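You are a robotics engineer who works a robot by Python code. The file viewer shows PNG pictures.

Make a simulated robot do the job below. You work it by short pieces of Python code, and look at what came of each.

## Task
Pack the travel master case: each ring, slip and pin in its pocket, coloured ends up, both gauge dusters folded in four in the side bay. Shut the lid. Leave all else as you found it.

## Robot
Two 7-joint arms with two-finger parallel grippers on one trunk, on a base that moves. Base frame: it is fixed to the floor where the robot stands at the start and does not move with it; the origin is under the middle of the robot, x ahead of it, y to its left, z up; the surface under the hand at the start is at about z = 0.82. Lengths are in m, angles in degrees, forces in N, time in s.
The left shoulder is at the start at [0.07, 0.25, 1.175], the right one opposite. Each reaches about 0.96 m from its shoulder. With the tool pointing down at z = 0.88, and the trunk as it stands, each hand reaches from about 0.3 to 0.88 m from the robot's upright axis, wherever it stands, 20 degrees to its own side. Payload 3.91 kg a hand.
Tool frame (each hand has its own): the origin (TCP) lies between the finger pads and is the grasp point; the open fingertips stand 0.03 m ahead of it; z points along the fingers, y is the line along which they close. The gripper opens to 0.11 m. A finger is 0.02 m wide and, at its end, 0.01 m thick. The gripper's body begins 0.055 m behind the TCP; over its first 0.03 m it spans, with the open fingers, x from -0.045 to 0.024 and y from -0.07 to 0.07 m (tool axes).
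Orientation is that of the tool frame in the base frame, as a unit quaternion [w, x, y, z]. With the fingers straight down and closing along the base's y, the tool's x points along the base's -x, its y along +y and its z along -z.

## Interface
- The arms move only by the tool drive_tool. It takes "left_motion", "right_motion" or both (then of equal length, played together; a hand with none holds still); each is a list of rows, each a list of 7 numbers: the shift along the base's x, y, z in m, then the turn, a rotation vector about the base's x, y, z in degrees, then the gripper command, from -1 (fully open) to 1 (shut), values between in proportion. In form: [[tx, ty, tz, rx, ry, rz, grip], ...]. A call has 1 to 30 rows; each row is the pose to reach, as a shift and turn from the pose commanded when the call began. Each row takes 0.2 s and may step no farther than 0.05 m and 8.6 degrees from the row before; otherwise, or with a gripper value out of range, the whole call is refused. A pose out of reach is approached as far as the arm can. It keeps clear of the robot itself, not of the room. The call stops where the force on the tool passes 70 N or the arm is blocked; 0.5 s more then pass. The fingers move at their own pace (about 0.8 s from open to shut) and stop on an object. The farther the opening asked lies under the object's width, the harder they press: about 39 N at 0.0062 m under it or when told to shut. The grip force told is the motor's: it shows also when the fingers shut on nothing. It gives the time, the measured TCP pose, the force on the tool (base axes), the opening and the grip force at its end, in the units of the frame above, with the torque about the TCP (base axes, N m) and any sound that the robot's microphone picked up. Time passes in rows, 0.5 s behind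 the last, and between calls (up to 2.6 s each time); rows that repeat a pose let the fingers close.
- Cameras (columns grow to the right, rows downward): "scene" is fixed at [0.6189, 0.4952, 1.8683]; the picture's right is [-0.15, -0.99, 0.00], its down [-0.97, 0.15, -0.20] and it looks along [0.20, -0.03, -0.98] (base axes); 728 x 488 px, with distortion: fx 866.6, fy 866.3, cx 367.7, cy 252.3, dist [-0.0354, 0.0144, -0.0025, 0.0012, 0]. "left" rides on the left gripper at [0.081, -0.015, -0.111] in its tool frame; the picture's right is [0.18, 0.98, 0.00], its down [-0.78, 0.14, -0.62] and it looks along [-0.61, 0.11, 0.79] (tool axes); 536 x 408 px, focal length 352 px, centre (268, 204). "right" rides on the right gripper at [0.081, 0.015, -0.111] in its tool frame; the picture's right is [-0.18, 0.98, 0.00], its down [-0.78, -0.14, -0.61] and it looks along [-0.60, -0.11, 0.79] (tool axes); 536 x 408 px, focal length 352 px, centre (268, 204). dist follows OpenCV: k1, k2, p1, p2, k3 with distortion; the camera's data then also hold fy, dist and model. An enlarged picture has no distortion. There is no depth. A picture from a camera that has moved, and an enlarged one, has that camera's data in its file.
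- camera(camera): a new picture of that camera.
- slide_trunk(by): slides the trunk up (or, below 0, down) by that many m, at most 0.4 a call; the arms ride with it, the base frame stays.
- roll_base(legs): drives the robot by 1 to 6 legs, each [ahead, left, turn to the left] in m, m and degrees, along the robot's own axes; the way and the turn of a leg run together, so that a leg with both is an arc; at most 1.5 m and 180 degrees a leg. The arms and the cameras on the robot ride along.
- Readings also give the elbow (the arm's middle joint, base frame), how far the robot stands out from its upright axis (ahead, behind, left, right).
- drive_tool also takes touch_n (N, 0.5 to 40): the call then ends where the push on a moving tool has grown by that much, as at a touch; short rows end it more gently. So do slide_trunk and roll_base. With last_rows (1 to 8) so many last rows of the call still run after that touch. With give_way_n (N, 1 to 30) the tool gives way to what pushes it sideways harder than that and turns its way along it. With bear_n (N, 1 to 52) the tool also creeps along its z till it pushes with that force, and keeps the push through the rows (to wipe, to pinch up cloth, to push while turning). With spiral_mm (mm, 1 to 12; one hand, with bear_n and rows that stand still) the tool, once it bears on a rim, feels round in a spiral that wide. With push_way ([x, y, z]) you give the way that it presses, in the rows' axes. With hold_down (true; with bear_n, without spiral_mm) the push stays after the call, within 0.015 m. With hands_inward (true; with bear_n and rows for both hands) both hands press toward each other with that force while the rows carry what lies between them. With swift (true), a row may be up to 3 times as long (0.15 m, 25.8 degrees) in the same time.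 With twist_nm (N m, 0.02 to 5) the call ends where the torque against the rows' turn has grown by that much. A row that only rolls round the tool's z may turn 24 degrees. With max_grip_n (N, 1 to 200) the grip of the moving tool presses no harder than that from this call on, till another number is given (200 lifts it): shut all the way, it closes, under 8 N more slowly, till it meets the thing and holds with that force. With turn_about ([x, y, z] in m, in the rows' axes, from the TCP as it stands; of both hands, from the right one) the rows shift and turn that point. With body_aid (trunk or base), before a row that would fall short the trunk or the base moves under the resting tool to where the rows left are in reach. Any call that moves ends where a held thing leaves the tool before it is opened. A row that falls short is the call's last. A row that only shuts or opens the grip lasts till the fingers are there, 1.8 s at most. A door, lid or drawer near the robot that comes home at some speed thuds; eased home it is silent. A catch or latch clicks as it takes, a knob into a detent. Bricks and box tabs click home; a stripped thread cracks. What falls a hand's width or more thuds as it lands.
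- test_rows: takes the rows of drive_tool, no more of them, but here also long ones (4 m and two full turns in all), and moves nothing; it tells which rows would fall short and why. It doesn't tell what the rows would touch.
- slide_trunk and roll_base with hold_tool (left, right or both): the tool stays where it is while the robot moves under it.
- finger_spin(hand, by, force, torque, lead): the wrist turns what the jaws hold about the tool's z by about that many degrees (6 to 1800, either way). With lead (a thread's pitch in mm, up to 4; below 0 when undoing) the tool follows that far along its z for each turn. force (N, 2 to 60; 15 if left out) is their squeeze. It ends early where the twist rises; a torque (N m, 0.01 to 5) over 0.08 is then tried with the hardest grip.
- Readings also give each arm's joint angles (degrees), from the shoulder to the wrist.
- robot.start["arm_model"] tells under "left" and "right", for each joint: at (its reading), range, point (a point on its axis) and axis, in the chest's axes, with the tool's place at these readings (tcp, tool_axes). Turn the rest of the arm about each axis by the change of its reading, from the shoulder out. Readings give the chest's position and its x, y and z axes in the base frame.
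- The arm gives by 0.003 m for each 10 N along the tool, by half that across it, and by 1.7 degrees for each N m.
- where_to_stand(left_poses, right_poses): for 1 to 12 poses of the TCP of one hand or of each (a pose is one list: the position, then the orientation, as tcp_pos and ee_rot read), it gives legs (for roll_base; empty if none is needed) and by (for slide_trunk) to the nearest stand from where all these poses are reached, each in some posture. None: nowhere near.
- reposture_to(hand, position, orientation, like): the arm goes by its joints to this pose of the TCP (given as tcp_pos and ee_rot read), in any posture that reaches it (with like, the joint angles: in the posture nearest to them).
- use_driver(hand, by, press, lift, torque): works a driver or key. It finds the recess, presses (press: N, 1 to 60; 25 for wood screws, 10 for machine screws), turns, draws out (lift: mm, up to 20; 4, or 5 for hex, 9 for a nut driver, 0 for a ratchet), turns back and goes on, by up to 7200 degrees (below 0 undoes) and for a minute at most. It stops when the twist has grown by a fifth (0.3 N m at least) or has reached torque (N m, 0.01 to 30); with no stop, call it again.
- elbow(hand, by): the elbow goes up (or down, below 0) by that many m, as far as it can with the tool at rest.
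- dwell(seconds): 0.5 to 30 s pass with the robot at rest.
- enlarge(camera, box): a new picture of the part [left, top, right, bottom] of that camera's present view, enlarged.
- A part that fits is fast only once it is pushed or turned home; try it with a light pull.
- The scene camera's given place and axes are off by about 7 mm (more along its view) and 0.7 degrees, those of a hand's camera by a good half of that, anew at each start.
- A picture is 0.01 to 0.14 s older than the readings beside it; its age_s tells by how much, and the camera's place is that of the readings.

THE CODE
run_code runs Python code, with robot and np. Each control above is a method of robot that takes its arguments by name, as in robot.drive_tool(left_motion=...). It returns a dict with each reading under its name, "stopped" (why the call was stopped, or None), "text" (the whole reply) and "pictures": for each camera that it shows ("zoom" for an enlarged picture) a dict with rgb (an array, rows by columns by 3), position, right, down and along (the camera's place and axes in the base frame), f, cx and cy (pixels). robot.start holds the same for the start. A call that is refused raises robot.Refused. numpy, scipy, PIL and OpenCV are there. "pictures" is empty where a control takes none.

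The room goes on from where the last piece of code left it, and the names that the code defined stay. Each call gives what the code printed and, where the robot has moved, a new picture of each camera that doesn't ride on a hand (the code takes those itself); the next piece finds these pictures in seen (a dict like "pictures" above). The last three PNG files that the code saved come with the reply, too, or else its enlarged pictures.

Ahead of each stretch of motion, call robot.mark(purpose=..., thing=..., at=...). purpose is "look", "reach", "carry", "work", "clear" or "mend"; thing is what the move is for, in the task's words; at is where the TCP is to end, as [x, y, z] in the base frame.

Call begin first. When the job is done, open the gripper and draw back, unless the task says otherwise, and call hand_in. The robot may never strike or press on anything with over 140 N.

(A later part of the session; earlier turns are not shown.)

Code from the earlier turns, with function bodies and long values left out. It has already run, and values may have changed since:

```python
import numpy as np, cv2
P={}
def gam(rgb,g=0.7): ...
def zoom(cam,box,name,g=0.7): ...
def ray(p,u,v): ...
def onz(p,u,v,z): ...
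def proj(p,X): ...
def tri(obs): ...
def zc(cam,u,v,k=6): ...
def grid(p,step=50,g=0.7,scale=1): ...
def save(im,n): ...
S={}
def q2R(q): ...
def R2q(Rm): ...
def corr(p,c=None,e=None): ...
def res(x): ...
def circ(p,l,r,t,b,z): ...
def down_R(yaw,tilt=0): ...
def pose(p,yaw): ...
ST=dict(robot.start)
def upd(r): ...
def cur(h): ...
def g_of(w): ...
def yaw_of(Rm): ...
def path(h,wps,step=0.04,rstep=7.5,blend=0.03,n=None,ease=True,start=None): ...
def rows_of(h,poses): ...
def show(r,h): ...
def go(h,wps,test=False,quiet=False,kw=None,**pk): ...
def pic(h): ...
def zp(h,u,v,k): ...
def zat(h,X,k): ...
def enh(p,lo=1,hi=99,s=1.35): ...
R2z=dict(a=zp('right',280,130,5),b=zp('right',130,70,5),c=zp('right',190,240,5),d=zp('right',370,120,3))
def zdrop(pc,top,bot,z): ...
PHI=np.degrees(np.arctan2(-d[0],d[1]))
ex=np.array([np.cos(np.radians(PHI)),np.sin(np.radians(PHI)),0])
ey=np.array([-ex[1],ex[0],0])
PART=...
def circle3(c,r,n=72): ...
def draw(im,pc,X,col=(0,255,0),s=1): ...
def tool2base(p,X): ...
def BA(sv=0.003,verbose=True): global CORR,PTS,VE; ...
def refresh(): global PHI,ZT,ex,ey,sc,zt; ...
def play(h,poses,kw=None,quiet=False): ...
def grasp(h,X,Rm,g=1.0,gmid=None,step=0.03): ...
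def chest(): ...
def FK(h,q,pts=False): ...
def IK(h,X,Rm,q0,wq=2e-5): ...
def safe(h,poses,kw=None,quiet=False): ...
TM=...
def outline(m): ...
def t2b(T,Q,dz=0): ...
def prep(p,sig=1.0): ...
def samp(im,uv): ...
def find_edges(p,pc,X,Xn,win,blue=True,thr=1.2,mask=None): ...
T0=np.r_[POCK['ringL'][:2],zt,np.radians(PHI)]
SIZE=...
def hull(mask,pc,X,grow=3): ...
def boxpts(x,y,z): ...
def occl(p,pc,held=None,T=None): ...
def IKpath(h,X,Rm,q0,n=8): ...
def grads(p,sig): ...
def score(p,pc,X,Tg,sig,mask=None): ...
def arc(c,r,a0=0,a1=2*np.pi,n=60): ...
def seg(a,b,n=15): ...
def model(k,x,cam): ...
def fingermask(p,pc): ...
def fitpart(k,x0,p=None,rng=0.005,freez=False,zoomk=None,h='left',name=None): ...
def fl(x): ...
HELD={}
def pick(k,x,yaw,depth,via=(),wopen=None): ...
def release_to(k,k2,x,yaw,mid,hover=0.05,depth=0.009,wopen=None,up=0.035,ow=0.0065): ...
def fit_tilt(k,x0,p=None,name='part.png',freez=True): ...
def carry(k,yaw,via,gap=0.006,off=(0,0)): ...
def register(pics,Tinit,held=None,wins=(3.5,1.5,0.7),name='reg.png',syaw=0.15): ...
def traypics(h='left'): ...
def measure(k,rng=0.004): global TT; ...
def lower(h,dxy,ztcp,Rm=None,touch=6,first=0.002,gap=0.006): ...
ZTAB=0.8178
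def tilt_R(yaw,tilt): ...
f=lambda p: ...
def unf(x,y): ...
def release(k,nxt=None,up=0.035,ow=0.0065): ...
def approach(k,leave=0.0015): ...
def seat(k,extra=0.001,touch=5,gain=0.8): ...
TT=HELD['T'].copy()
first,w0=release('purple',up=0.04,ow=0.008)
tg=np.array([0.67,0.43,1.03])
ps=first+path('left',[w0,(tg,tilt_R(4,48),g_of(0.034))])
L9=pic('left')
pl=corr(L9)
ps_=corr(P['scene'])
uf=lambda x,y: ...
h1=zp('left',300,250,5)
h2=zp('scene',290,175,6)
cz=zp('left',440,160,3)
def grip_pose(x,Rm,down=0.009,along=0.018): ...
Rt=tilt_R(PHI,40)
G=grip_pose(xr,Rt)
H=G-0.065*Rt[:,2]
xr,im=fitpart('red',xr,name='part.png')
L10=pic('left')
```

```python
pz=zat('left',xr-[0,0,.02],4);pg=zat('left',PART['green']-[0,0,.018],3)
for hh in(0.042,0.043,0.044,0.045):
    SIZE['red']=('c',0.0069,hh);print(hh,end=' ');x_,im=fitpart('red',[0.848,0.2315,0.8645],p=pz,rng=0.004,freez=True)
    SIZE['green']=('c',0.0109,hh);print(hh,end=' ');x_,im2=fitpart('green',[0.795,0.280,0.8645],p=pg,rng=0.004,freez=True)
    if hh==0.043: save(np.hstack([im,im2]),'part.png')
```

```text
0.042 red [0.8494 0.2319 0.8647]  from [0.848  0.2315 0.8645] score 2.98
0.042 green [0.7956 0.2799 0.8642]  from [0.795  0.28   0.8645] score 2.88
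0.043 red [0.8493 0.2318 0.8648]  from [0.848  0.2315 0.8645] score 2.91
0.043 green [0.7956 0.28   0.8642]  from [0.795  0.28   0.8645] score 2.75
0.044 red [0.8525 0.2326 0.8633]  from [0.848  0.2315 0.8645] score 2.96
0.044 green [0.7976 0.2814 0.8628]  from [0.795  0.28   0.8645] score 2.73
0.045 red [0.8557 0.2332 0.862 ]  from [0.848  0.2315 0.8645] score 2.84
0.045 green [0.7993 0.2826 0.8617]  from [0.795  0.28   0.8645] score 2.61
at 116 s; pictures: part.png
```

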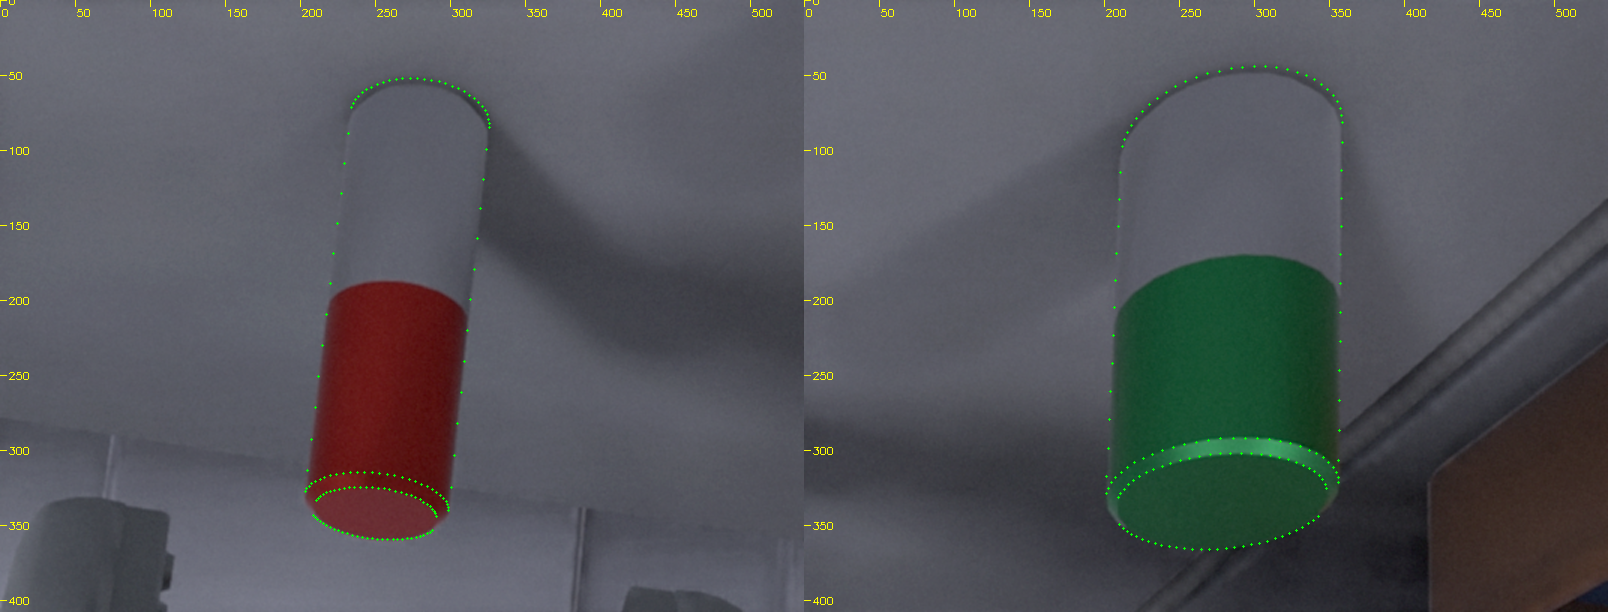

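```python
SIZE['red']=('c',0.0069,0.042);SIZE['green']=('c',0.0109,0.042)
xr=np.array([0.8494,0.2319,0.8647]);G=grip_pose(xr,Rt)
robot.mark(purpose='reach',thing='red pin',at=fl(G))
ps=path('left',[(G-0.03*Rt[:,2],Rt,g_of(0.03),0.025),(G,Rt,g_of(0.03),0.02)]);ps.append((G,Rt,1.0))
r=safe('left',ps);assert 0.011<ST['left_grip_width']<0.016
xg,im=fitpart('red',xr,freez=True,rng=0.003,name='part.png')
p0,R0=cur('left');HELD.update(k='red',off=xg-p0);print(HELD['off'])
```

```text
left pos [0.8378 0.2316 0.8697] yaw 5.5 z [ 0.644  0.06  -0.763] F [0.1, 0.0, 0.9] T [0.02, 0.05, 0.02] w 0.0125 gf 38.6 q [82.2, 37.1, -96.0, 108.0, 39.9, -75.6, 86.1]
  > left joints allow a turn about the tool's z of: [290.0, -160.0]
red [0.8486 0.2325 0.8642]  from [0.8494 0.2319 0.8647] score 2.59
[ 0.0108  0.0009 -0.0055]
at 118 s; pictures: scene, part.png
```

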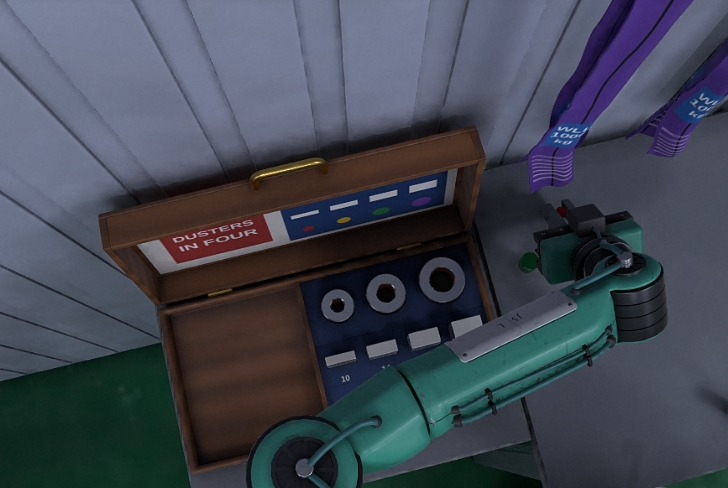

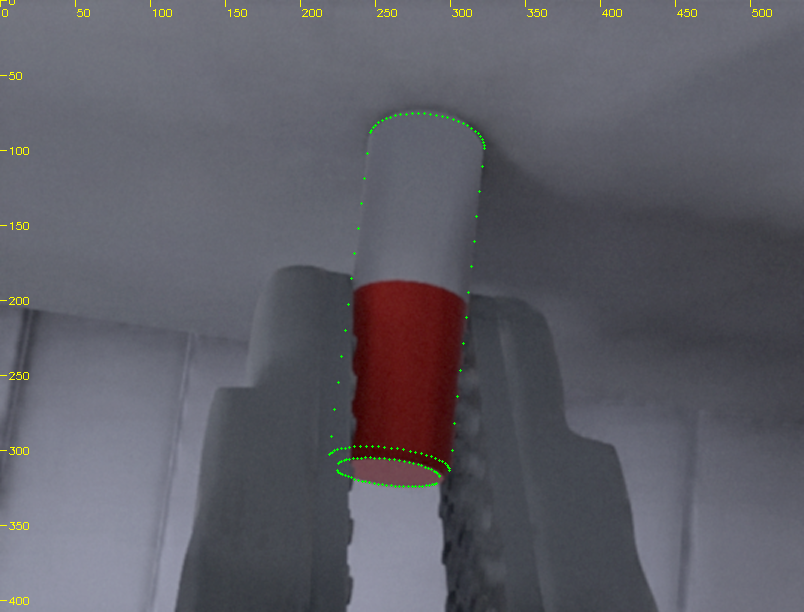

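```python
X=t2b(TT,TM['red'][1:3])[0]+[0,0,0.004];H=X+[0,0,0.008+0.042]-HELD['off'];print(H)
robot.mark(purpose='carry',thing='red pin',at=fl(H-[0,0,0.019]))
r=safe('left',path('left',[(p0+[-0.012,0,0.018],R0,1,0.02),(p0+[-0.10,0,0.07],R0,1),(H+[-0.005,-0.05,0.055],Rt,1),(H+[0,0,0.03],Rt,1),(H,Rt,1,0.012)]))
L11=pic('left');save(grid(L11,scale=2),'l.png')
zs_=zat('scene',X,6);save(grid(zs_,scale=1.5),'s.png')
```

```text
[0.6488 0.5144 0.8989]
left pos [0.6491 0.5146 0.899 ] yaw 5.8 z [ 0.638  0.068 -0.767] F [0.2, 0.1, 0.1] T [-0.03, 0.06, -0.01] w 0.0125 gf 38.7 q [81.5, 93.4, -96.4, 136.1, 43.4, -56.8, 63.8]
  > left joints allow a turn about the tool's z of: [230.0, -110.0]
at 122 s; pictures: scene, l.png, s.png
```

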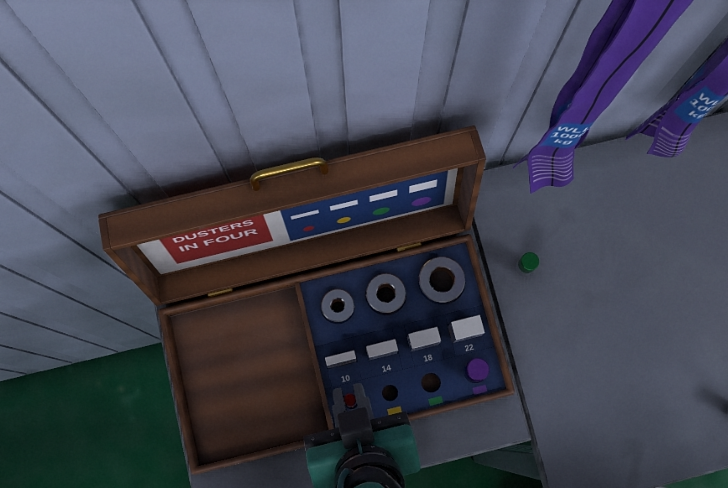

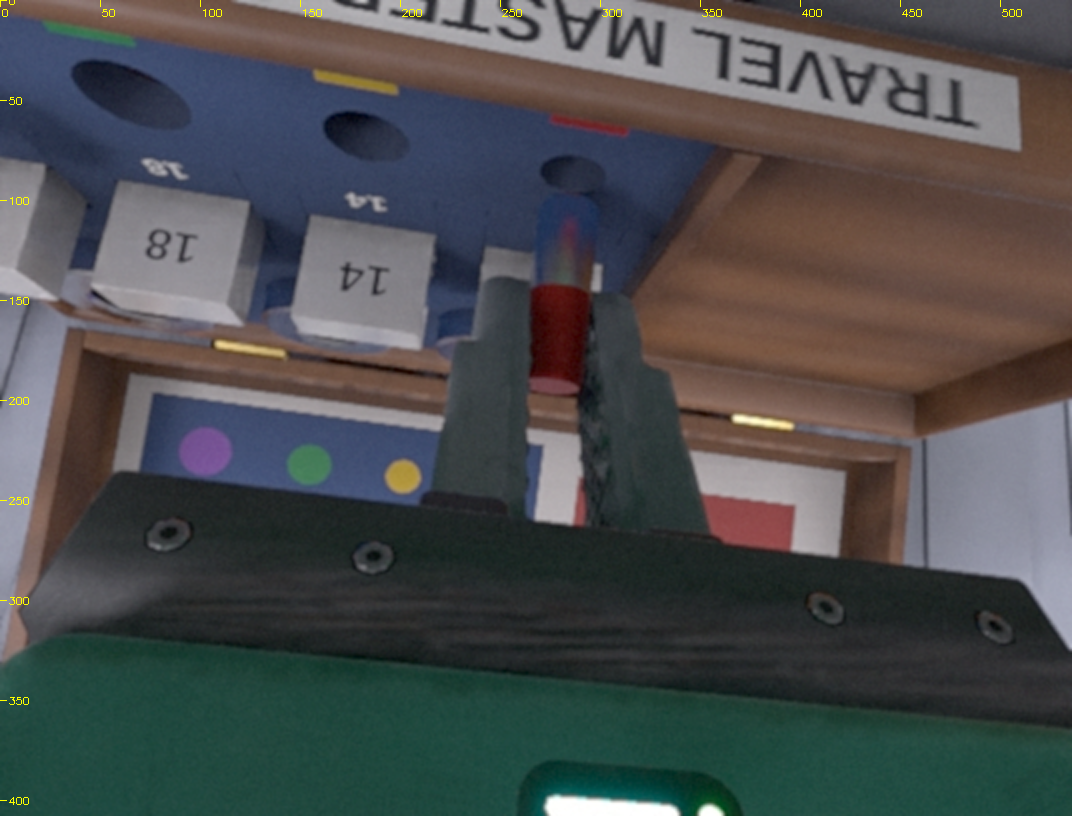

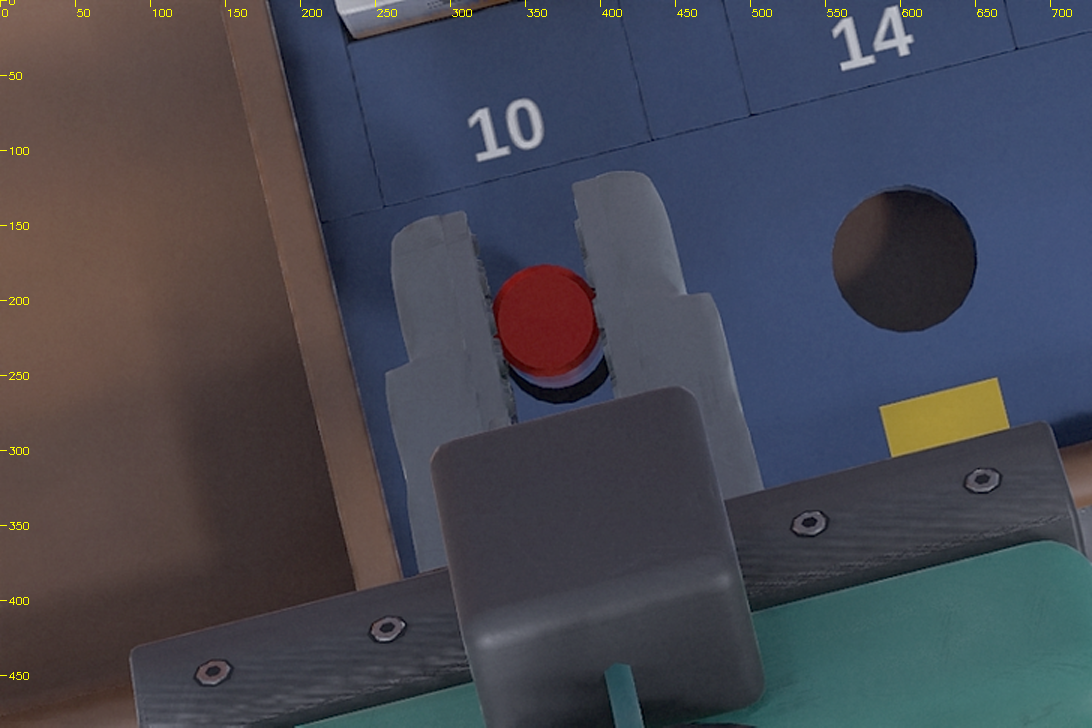

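```python
p0,R0=cur('left')
def measure_tilted(k):
    p0,R0=cur('left')
    x,im=fitpart(k,p0+HELD['off'],rng=0.002,zoomk=3.5);s=SIZE[k]
    held=np.vstack([circle3(x[:3],s[1]+.0003),circle3(x[:3]-[0,0,s[2]],s[1]+.0003)])
    best=None
    T=register([zp('left',130,100,2),zp('left',268,90,3)],HELD.get('Tt',TT+[0,0,0.003,0]),held,wins=(5,2.5,1.2,0.7),syaw=0.3)
    HELD['Tt']=T
    X=t2b(T,TM[k][1:3])[0];d=X-x[:3];gap=x[2]-s[2]-X[2]
    print('hand: shift mm',(d[:2]*1000).round(2),'gap %.1f'%(gap*1000))
    Xs=t2b(T0,TM[k][1:3])[0];z=zat('scene',Xs,6)
    xs,im2=fitpart(k,Xs+[0,0,s[2]+gap],p=z,rng=0.003);ds=Xs-xs
    for u,v in proj(corr(z),t2b(T0,outline(TM[k])[0])): cv2.circle(im2,(int(u*1.5),int(v*1.5)),1,(255,255,0),-1)
    print('scene: shift mm',(ds[:2]*1000).round(2))
    save(np.hstack([im,im2[:im.shape[0],100:]]),'part.png');HELD.update(dh=d[:2],ds=ds[:2],gap=gap)
HELD.pop('Tt',None)
measure_tilted('red')
```

```text
red [0.6597 0.516  0.8935]  from [0.6599 0.5155 0.8935] score 2.58
tray [0.7905 0.3876 0.8421] phi 5.87 n 111 med 0.15 sd mm [0.08 0.07 0.04]
hand: shift mm [1.83 0.27] gap 9.4
red [0.663  0.5136 0.8926]  from [0.6619 0.5131 0.8926] score 3.19
scene: shift mm [-1.14 -0.48]
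at 122 s; pictures: reg.png, part.png
```

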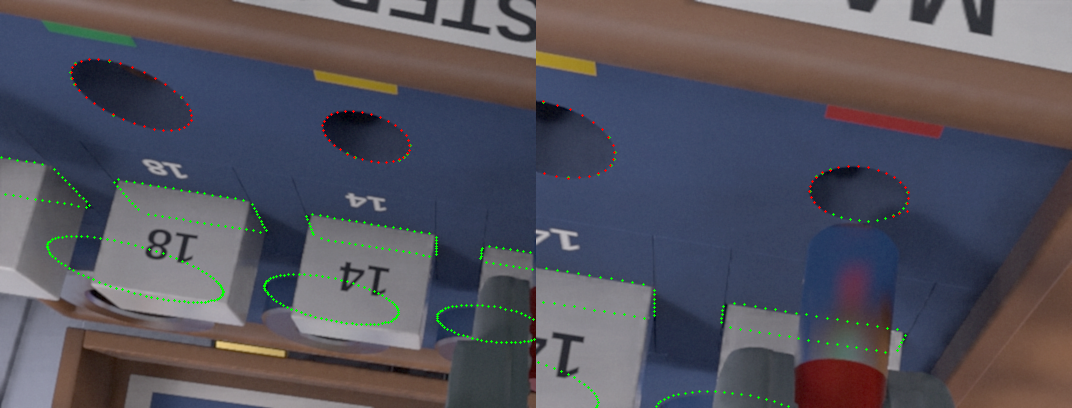

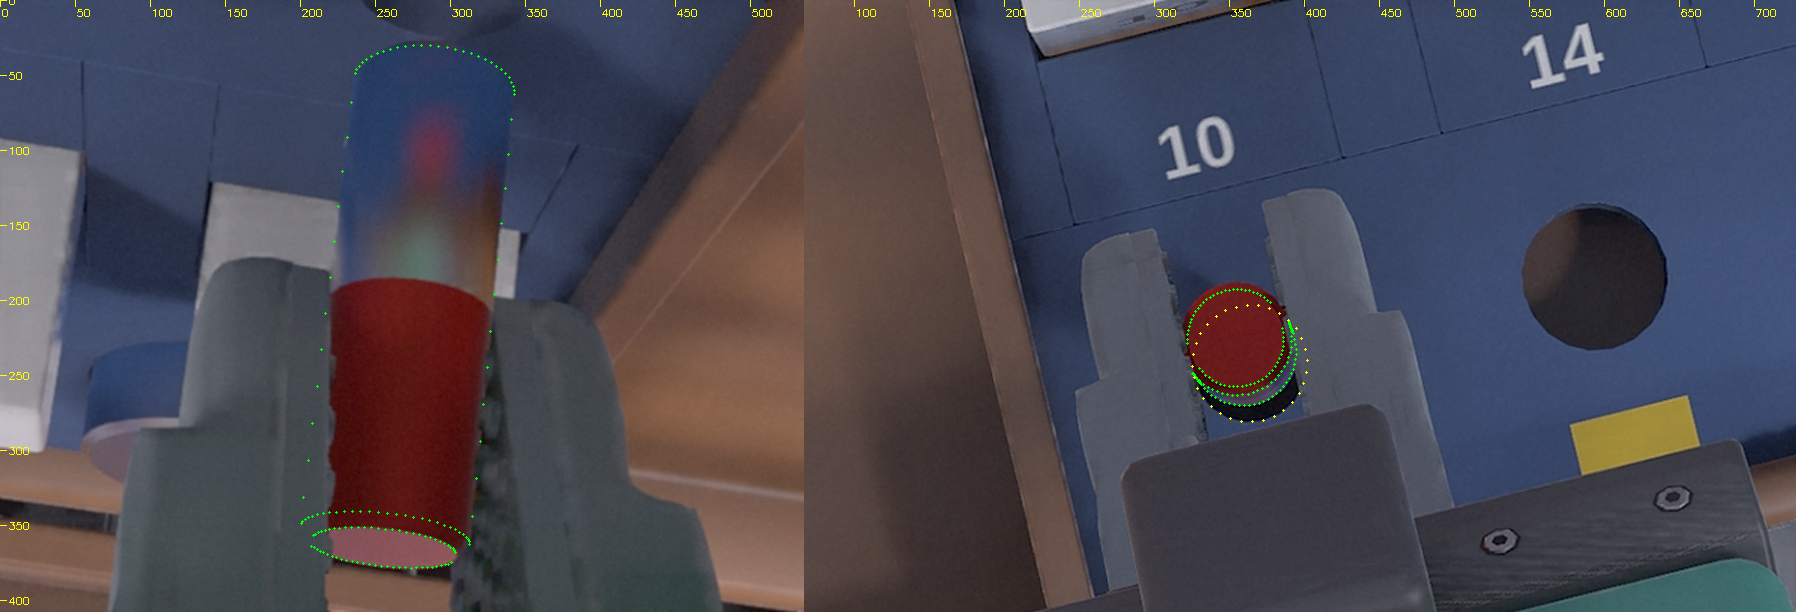

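```python
p0,R0=cur('left');d=np.array([-0.0011,-0.0004]);zs_red=p0[2]-0.008-0.0112
robot.mark(purpose='carry',thing='red pin',at=fl([*(p0[:2]+d),zs_red]))
r=safe('left',[(p0+[*d,-0.0032],R0,1),(p0+[*d,-0.0064],R0,1)])
measure_tilted('red')
```

```text
left pos [0.6482 0.5135 0.8932] yaw 5.8 z [ 0.638  0.068 -0.767] F [-0.3, 0.0, 0.1] T [0.0, 0.0, 0.0] w 0.0125 gf 39.6 q [80.8, 93.1, -96.8, 136.1, 42.2, -56.4, 64.8]
  > left joints allow a turn about the tool's z of: [230.0, -100.0]
red [0.6589 0.5147 0.8877]  from [0.659  0.5144 0.8877] score 2.52
tray [0.7905 0.3874 0.8419] phi 5.81 n 99 med 0.15 sd mm [0.09 0.08 0.05]
hand: shift mm [2.77 1.54] gap 3.8
red [0.6622 0.5125 0.8871]  from [0.6619 0.5131 0.8871] score 3.24
scene: shift mm [-0.3   0.67]
at 123 s; pictures: scene, reg.png, part.png
```

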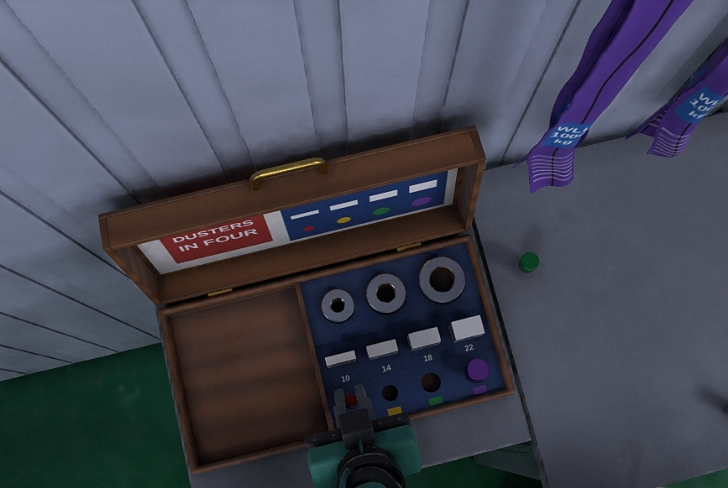

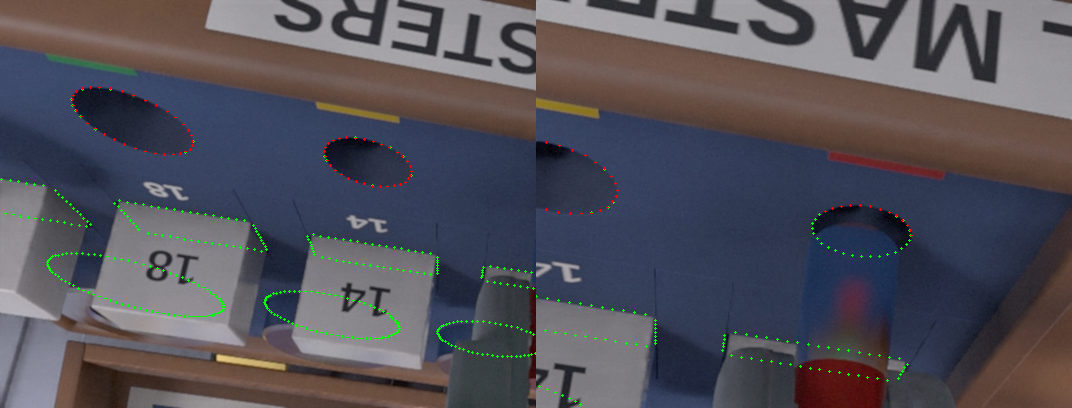

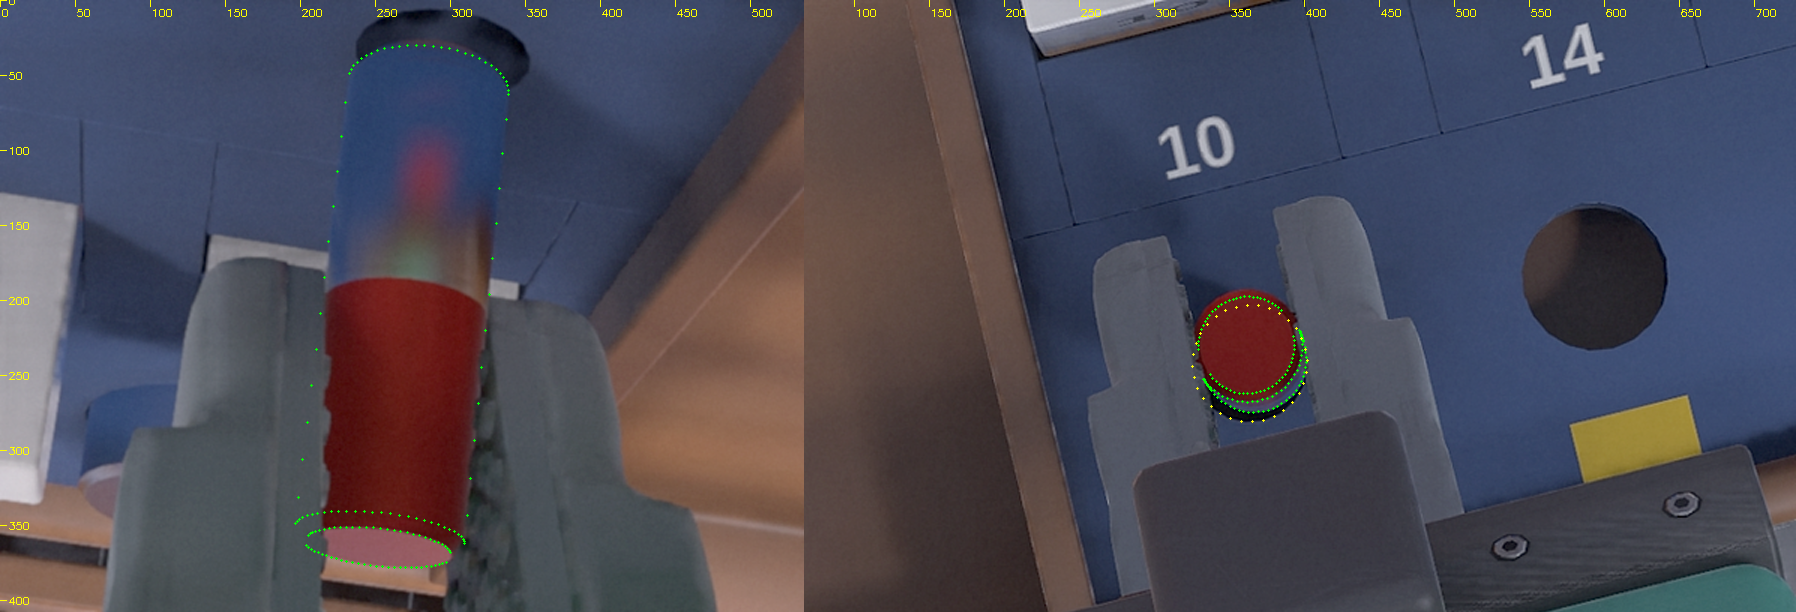

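```python
HELD['d']=np.array([-0.0003,0.0008]);HELD['gap']=0.0022
ok=seat('red',gain=0.9)
z=zat('scene',t2b(T0,TM['red'][1:3])[0],6);save(np.hstack([grid(zp('left',268,120,3),scale=485/408),grid(z)]),'z.png')
```

```text
left pos [0.6481 0.5144 0.8794] yaw 5.8 z [ 0.64   0.068 -0.765] F [-0.4, 0.1, 3.2] T [-0.04, -0.03, -0.04] w 0.0125 gf 38.5 q [79.3, 92.6, -98.0, 135.4, 39.3, -54.9, 66.4]
  > left joints allow a turn about the tool's z of: [240.0, -100.0]
above the seat by mm -0.4 xy err [0.17 0.18]
at 124 s; pictures: scene, z.png
```

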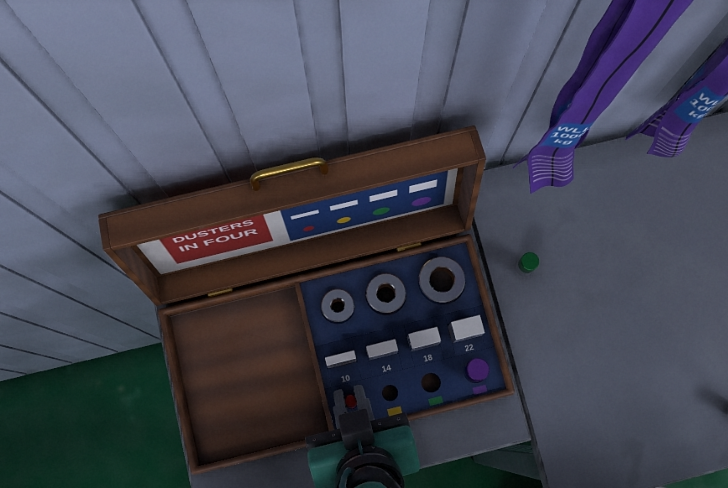

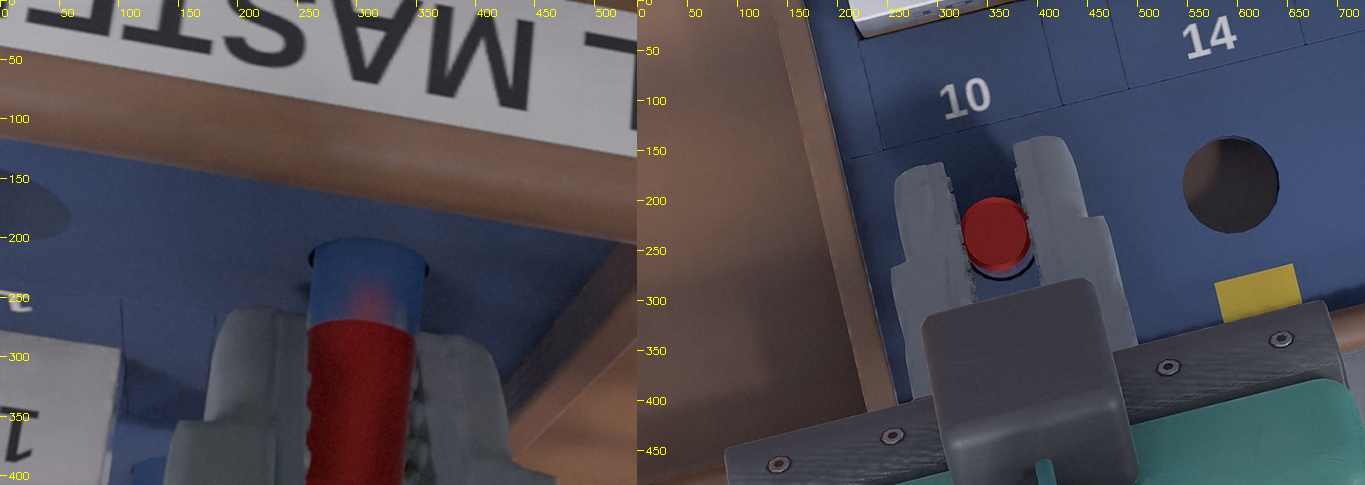

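```python
first,w0=release('red',up=0.042,ow=0.0075)
xg=np.array([0.7956,0.280,0.8642]);G=grip_pose(xg,Rt);H=G-0.06*Rt[:,2]
ps=first+path('left',[w0,([0.69,0.36,0.94],Rt,g_of(0.04)),(H,Rt,g_of(0.04),0.03)])
robot.mark(purpose='reach',thing='green pin',at=fl(G))
r=safe('left',ps)
xg,im=fitpart('green',xg,freez=True,name='part.png')
```

```text
left pos [0.7452 0.2743 0.9141] yaw 5.6 z [ 0.634  0.061 -0.771] F [0.0, 0.1, 0.3] T [-0.01, 0.03, -0.01] w 0.0407 gf 0.1 q [85.8, 48.1, -95.3, 126.9, 42.8, -82.9, 89.6]
  > left joints allow a turn about the tool's z of: [290.0, -160.0]
green [0.7951 0.2806 0.8646]  from [0.7956 0.28   0.8642] score 2.85
at 127 s; pictures: scene, part.png
```

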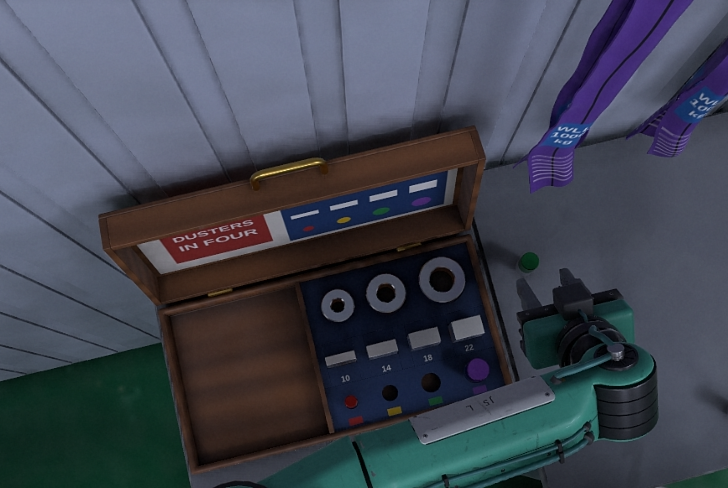

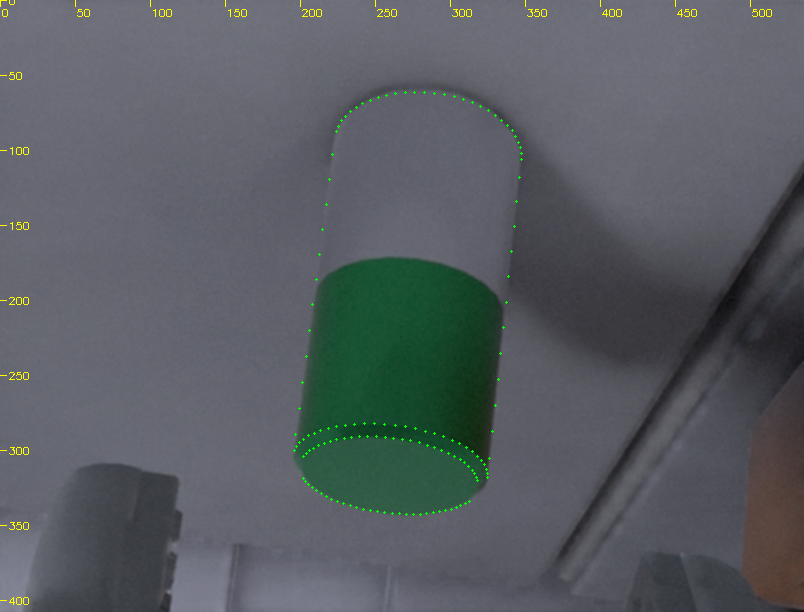

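```python
G=grip_pose(xg,Rt)
robot.mark(purpose='reach',thing='green pin',at=fl(G))
ps=path('left',[(G-0.03*Rt[:,2],Rt,g_of(0.038),0.025),(G,Rt,g_of(0.038),0.02)]);ps.append((G,Rt,1.0))
r=safe('left',ps);assert 0.019<ST['left_grip_width']<0.024
x_,im=fitpart('green',xg,freez=True,rng=0.003)
p0,R0=cur('left');HELD.update(k='green',off=x_-p0);print(HELD['off'])
X=t2b(HELD['Tt'],TM['green'][1:3])[0]+[-0.003,-0.0006,0.0015];H=X+[0,0,0.007+0.042]-HELD['off'];print(H)
robot.mark(purpose='carry',thing='green pin',at=fl(H-[0,0,0.018]))
r=safe('left',path('left',[(p0+[-0.012,0,0.025],R0,1,0.02),(p0+[-0.06,0.01,0.08],R0,1),(H+[0.003,-0.03,0.055],Rt,1),(H+[0,0,0.035],Rt,1),(H,Rt,1,0.012)]))
measure_tilted('green')
```

```text
left pos [0.7839 0.2796 0.8697] yaw 6.1 z [ 0.64   0.066 -0.765] F [0.2, 0.2, 0.6] T [-0.02, 0.0, -0.01] w 0.0207 gf 38.9 q [82.4, 46.3, -97.9, 119.0, 38.0, -76.7, 88.6]
  > left joints allow a turn about the tool's z of: [290.0, -160.0]
green [0.7935 0.281  0.8643]  from [0.7951 0.2806 0.8646] score 2.51
[ 0.0096  0.0014 -0.0054]
[0.6589 0.4176 0.8978]
left pos [0.6586 0.4183 0.897 ] yaw 5.6 z [ 0.64   0.063 -0.766] F [-0.2, 0.2, -0.6] T [-0.04, 0.01, -0.01] w 0.0207 gf 39.3 q [80.9, 78.0, -96.4, 140.4, 37.0, -70.4, 79.4]
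  > left joints allow a turn about the tool's z of: [260.0, -90.0]
green [0.6688 0.4193 0.8916]  from [0.6682 0.4197 0.8916] score 2.83
tray [0.7908 0.3869 0.8423] phi 5.81 n 28 med 0.16 sd mm [0.31 0.32 0.19]
hand: shift mm [ 2.96 -0.16] gap 7.4
green [0.6714 0.4176 0.8906]  from [0.6716 0.4165 0.8906] score 2.49
scene: shift mm [ 0.21 -1.07]
at 132 s; pictures: scene, reg.png, part.png
```

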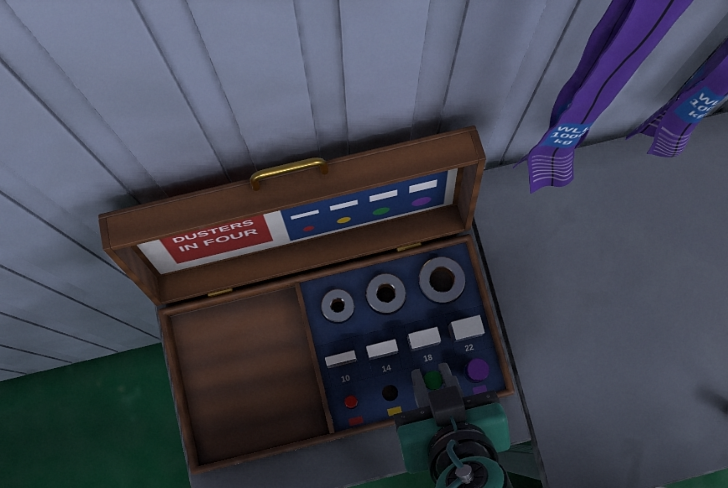

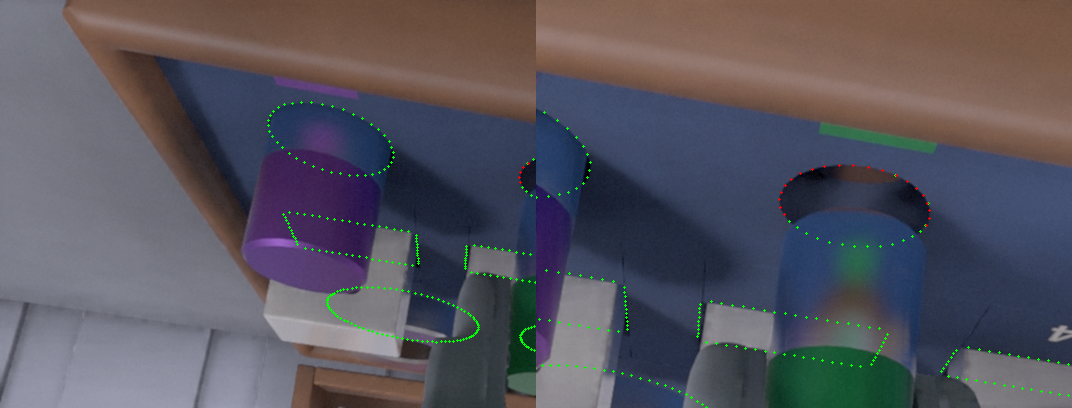

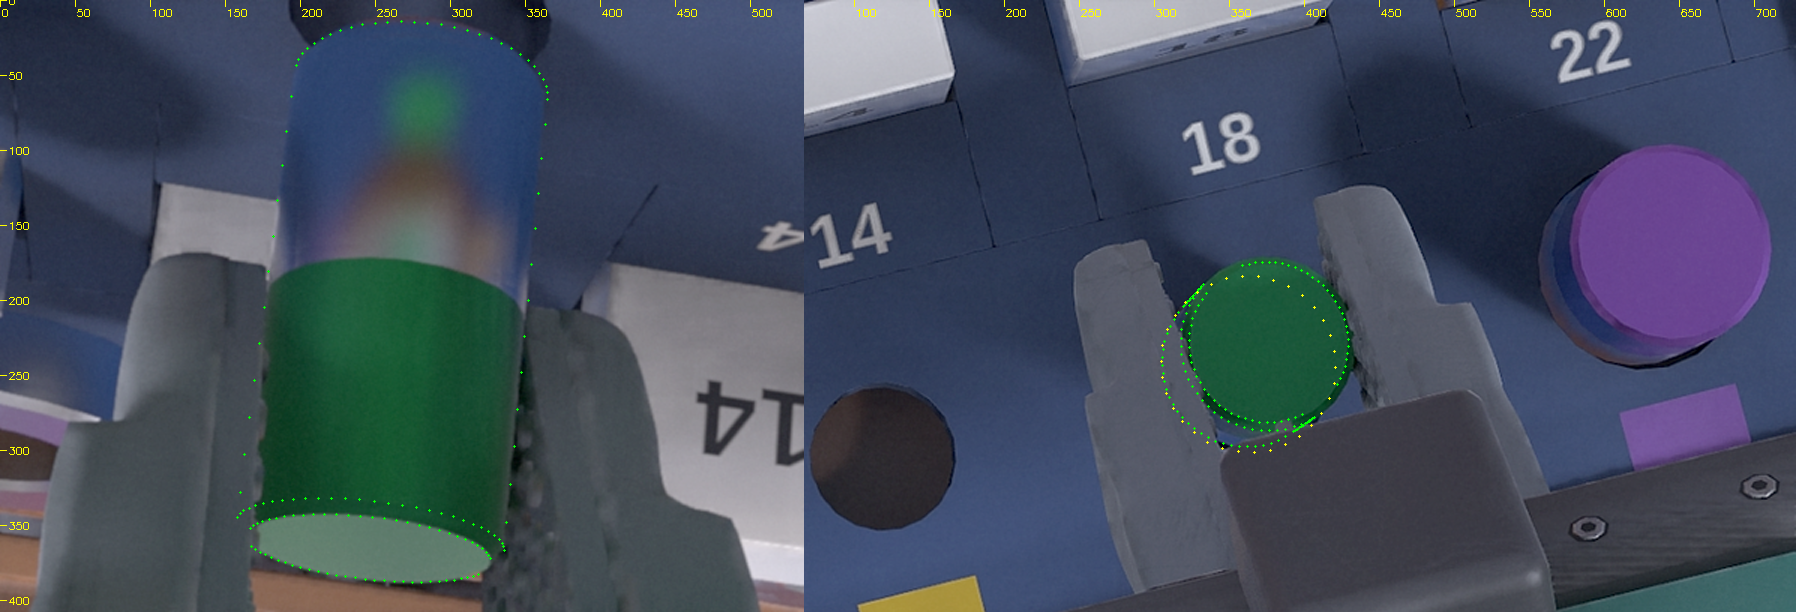

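```python
p0,R0=cur('left');d=np.array([0.0001,-0.0008])
robot.mark(purpose='carry',thing='green pin',at=fl([*(p0[:2]+d),p0[2]-0.0172]))
r=safe('left',[(p0+[*d,-0.002],R0,1),(p0+[*d,-0.0043],R0,1)])
measure_tilted('green')
HELD['d']=HELD['ds'].copy();HELD['gap']=HELD['gap']-0.0014
if np.abs(HELD['d']).max()<0.0015:
    ok=seat('green',gain=0.9)
    z=zat('scene',t2b(T0,TM['green'][1:3])[0],6);save(np.hstack([grid(zp('left',268,120,3),scale=485/408),grid(z)]),'z.png')
```

```text
left pos [0.6594 0.4169 0.8936] yaw 5.5 z [ 0.641  0.061 -0.765] F [-0.1, 0.3, -0.5] T [-0.04, 0.02, -0.03] w 0.0207 gf 38.9 q [80.4, 77.6, -96.6, 140.2, 36.3, -70.3, 79.7]
  > left joints allow a turn about the tool's z of: [260.0, -90.0]
green [0.6699 0.4181 0.8882]  from [0.669  0.4183 0.8882] score 2.66
Traceback (most recent call last):
  File "code72", line 5, in <module>
    measure_tilted('green')
    ~~~~~~~~~~~~~~^^^^^^^^^
  File "code67", line 8, in measure_tilted
    T=register([zp('left',130,100,2),zp('left',268,90,3)],HELD.get('Tt',TT+[0,0,0.003,0]),held,wins=(5,2.5,1.2,0.7),syaw=0.3)
  File "code42", line 15, in register
    s=least_squares(f,T,args=(fs,),x_scale=[.001,.001,.001,.01]);T=s.x
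  File "code42", line 11, in f
    r=np.concatenate([((proj(pc,t2b(x,q))-uv)*n).sum(1) for pc,q,uv,n,_ in E])
ValueError: need at least one array to concatenate
at 133 s; pictures: scene, 520_zoom.png, 521_zoom.png, 522_zoom.png
```

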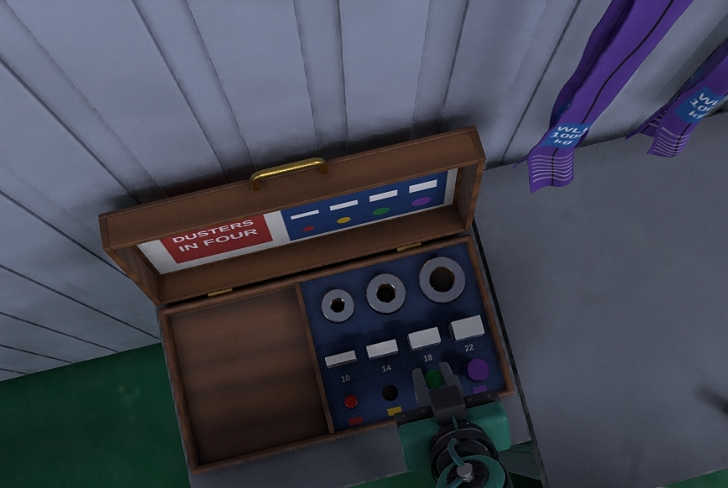

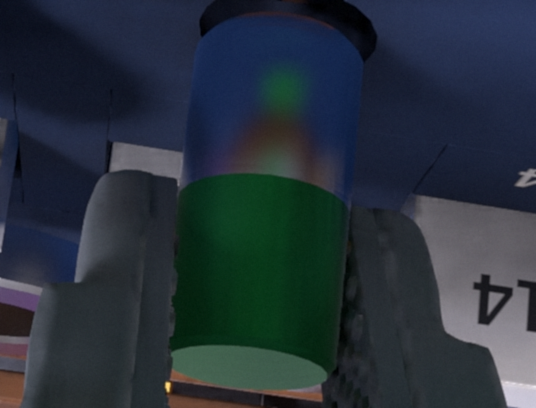

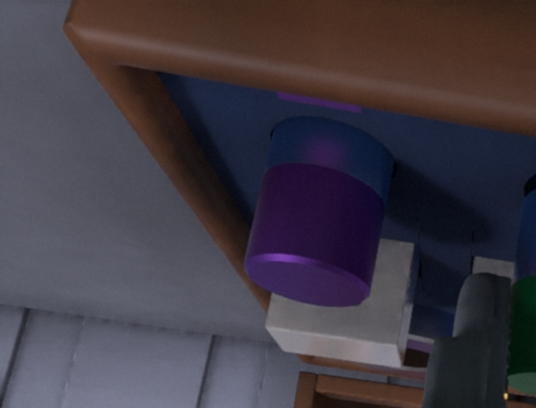

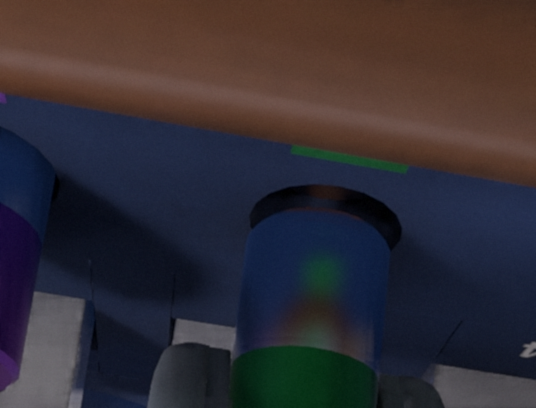

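```python
Xs=t2b(T0,TM['green'][1:3])[0];z=zat('scene',Xs,6)
xs,im2=fitpart('green',Xs+[0,0,0.042+0.0026],p=z,rng=0.003);ds=(Xs-xs)[:2];print(ds*1000)
HELD['d']=ds;HELD['gap']=0.0026
if np.abs(ds).max()<0.0015:
    ok=seat('green',gain=0.8)
    z=zat('scene',Xs,6);save(np.hstack([grid(zp('left',268,120,3),scale=485/408),grid(z)]),'z.png')
```

```text
green [0.6723 0.4162 0.8859]  from [0.6716 0.4165 0.8859] score 2.50
[-0.7291  0.3343]
left pos [0.658  0.4177 0.8792] yaw 5.5 z [ 0.641  0.061 -0.765] F [-0.1, 0.1, -0.4] T [0.0, 0.02, 0.01] w 0.0207 gf 39.1 q [80.5, 77.3, -99.8, 139.7, 33.4, -68.9, 81.4]
STOPPED: stopped in row 4 (left hand): the force on the tool changed by as much as was asked; the commanded pose now lies on the row's line, as far along as the tool got
  > left joints allow a turn about the tool's z of: [260.0, -90.0]
  > stopped in row 4 (left hand): the force on the tool changed by as much as was asked; the commanded pose now lies on the row's line, as far along as the tool got
above the seat by mm -0.6 xy err [-0.8167  0.5326]
at 134 s; pictures: scene, z.png
```

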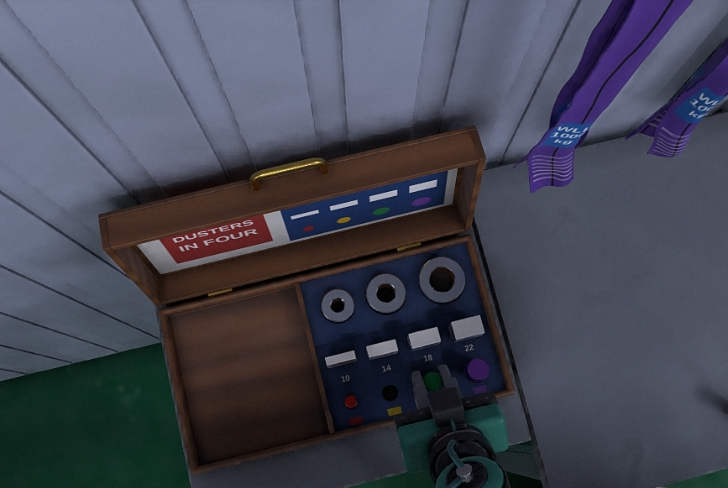

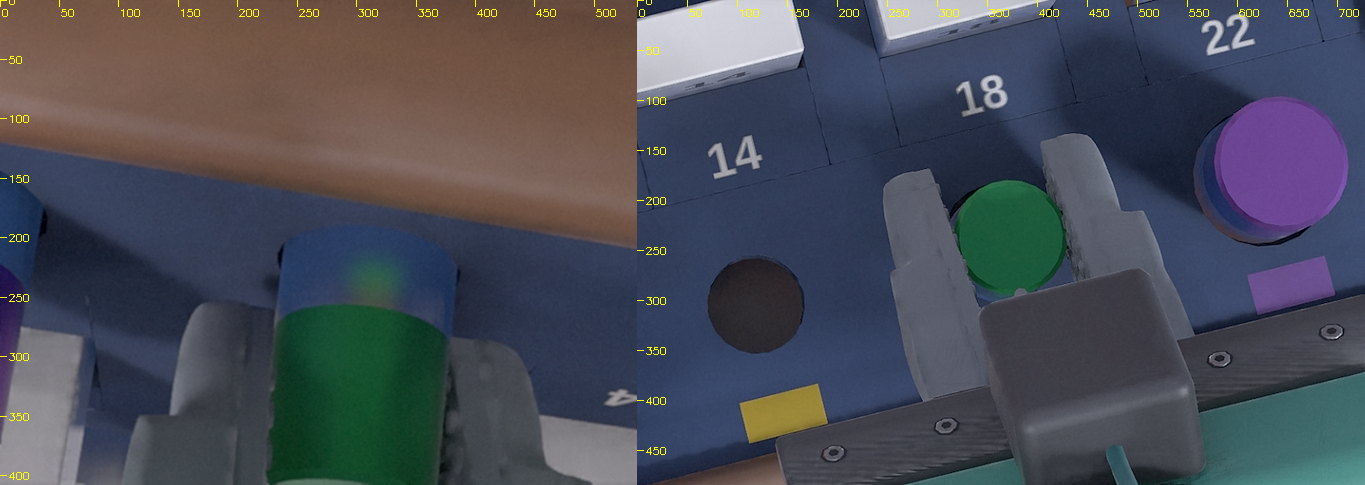

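```python
# add the colour tabs to the tray model
TAB={'t_red':(S['p1'],[(267,384),(345,366),(353,404),(276,424)]),'t_yel':(S['p1'],[(495,327),(573,308),(581,346),(504,366)]),'t_grn':(S['p2'],[(206,355),(283,335),(293,374),(216,394)]),'t_pur':(S['p2'],[(466,289),(543,270),(552,308),(476,328)])}
for k,(p,uvs) in TAB.items():
    pc=corr(p);c=np.array([onz(pc,*uv,T0[2]) for uv in uvs])-T0[:3];a_=c@ex;b_=c@ey
    TM[k]=['r',a_.mean(),b_.mean(),np.abs(a_-a_.mean()).mean(),np.abs(b_-b_.mean()).mean()];print(k,np.array(TM[k][1:])*1000)
SIZE['yellow']=('c',0.0089,0.042)
xy=np.array([0.5855,0.058,ZTAB+0.042])
release_to('green','yellow',xy,PHI,[([0.65,0.30,0.95],tilt_R(PHI,25))],hover=0.045,depth=0.019,ow=0.0075,wopen=0.038,up=0.042)
xy,im=fitpart('yellow',xy,name='part.png');fitpart('yellow',xy,freez=True,rng=0)
```

```text
t_red [-137.0403  141.2272    3.9212    7.9621]
t_yel [-137.0035   94.1868    3.8823    8.0097]
t_grn [-137.066    44.1457    3.9756    8.0118]
t_pur [-137.0319   -9.9601    3.9258    7.9917]
left pos [0.5861 0.0571 0.9156] yaw 5.8 z [ 0.004  0.008 -1.   ] F [-0.1, 0.4, 0.1] T [-0.06, -0.02, -0.01] w 0.0365 gf 0.0 q [86.0, 15.2, -88.2, 117.7, 86.6, -92.8, 108.4]
  > left joints allow a turn about the tool's z of: [280.0, -60.0]
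yellow [0.5862 0.0583 0.8598]  from [0.5855 0.058  0.8598] score 3.35
yellow [0.5853 0.0579 0.8623]  from [0.5862 0.0583 0.8598] score 3.56
at 138 s; pictures: scene, part.png
```

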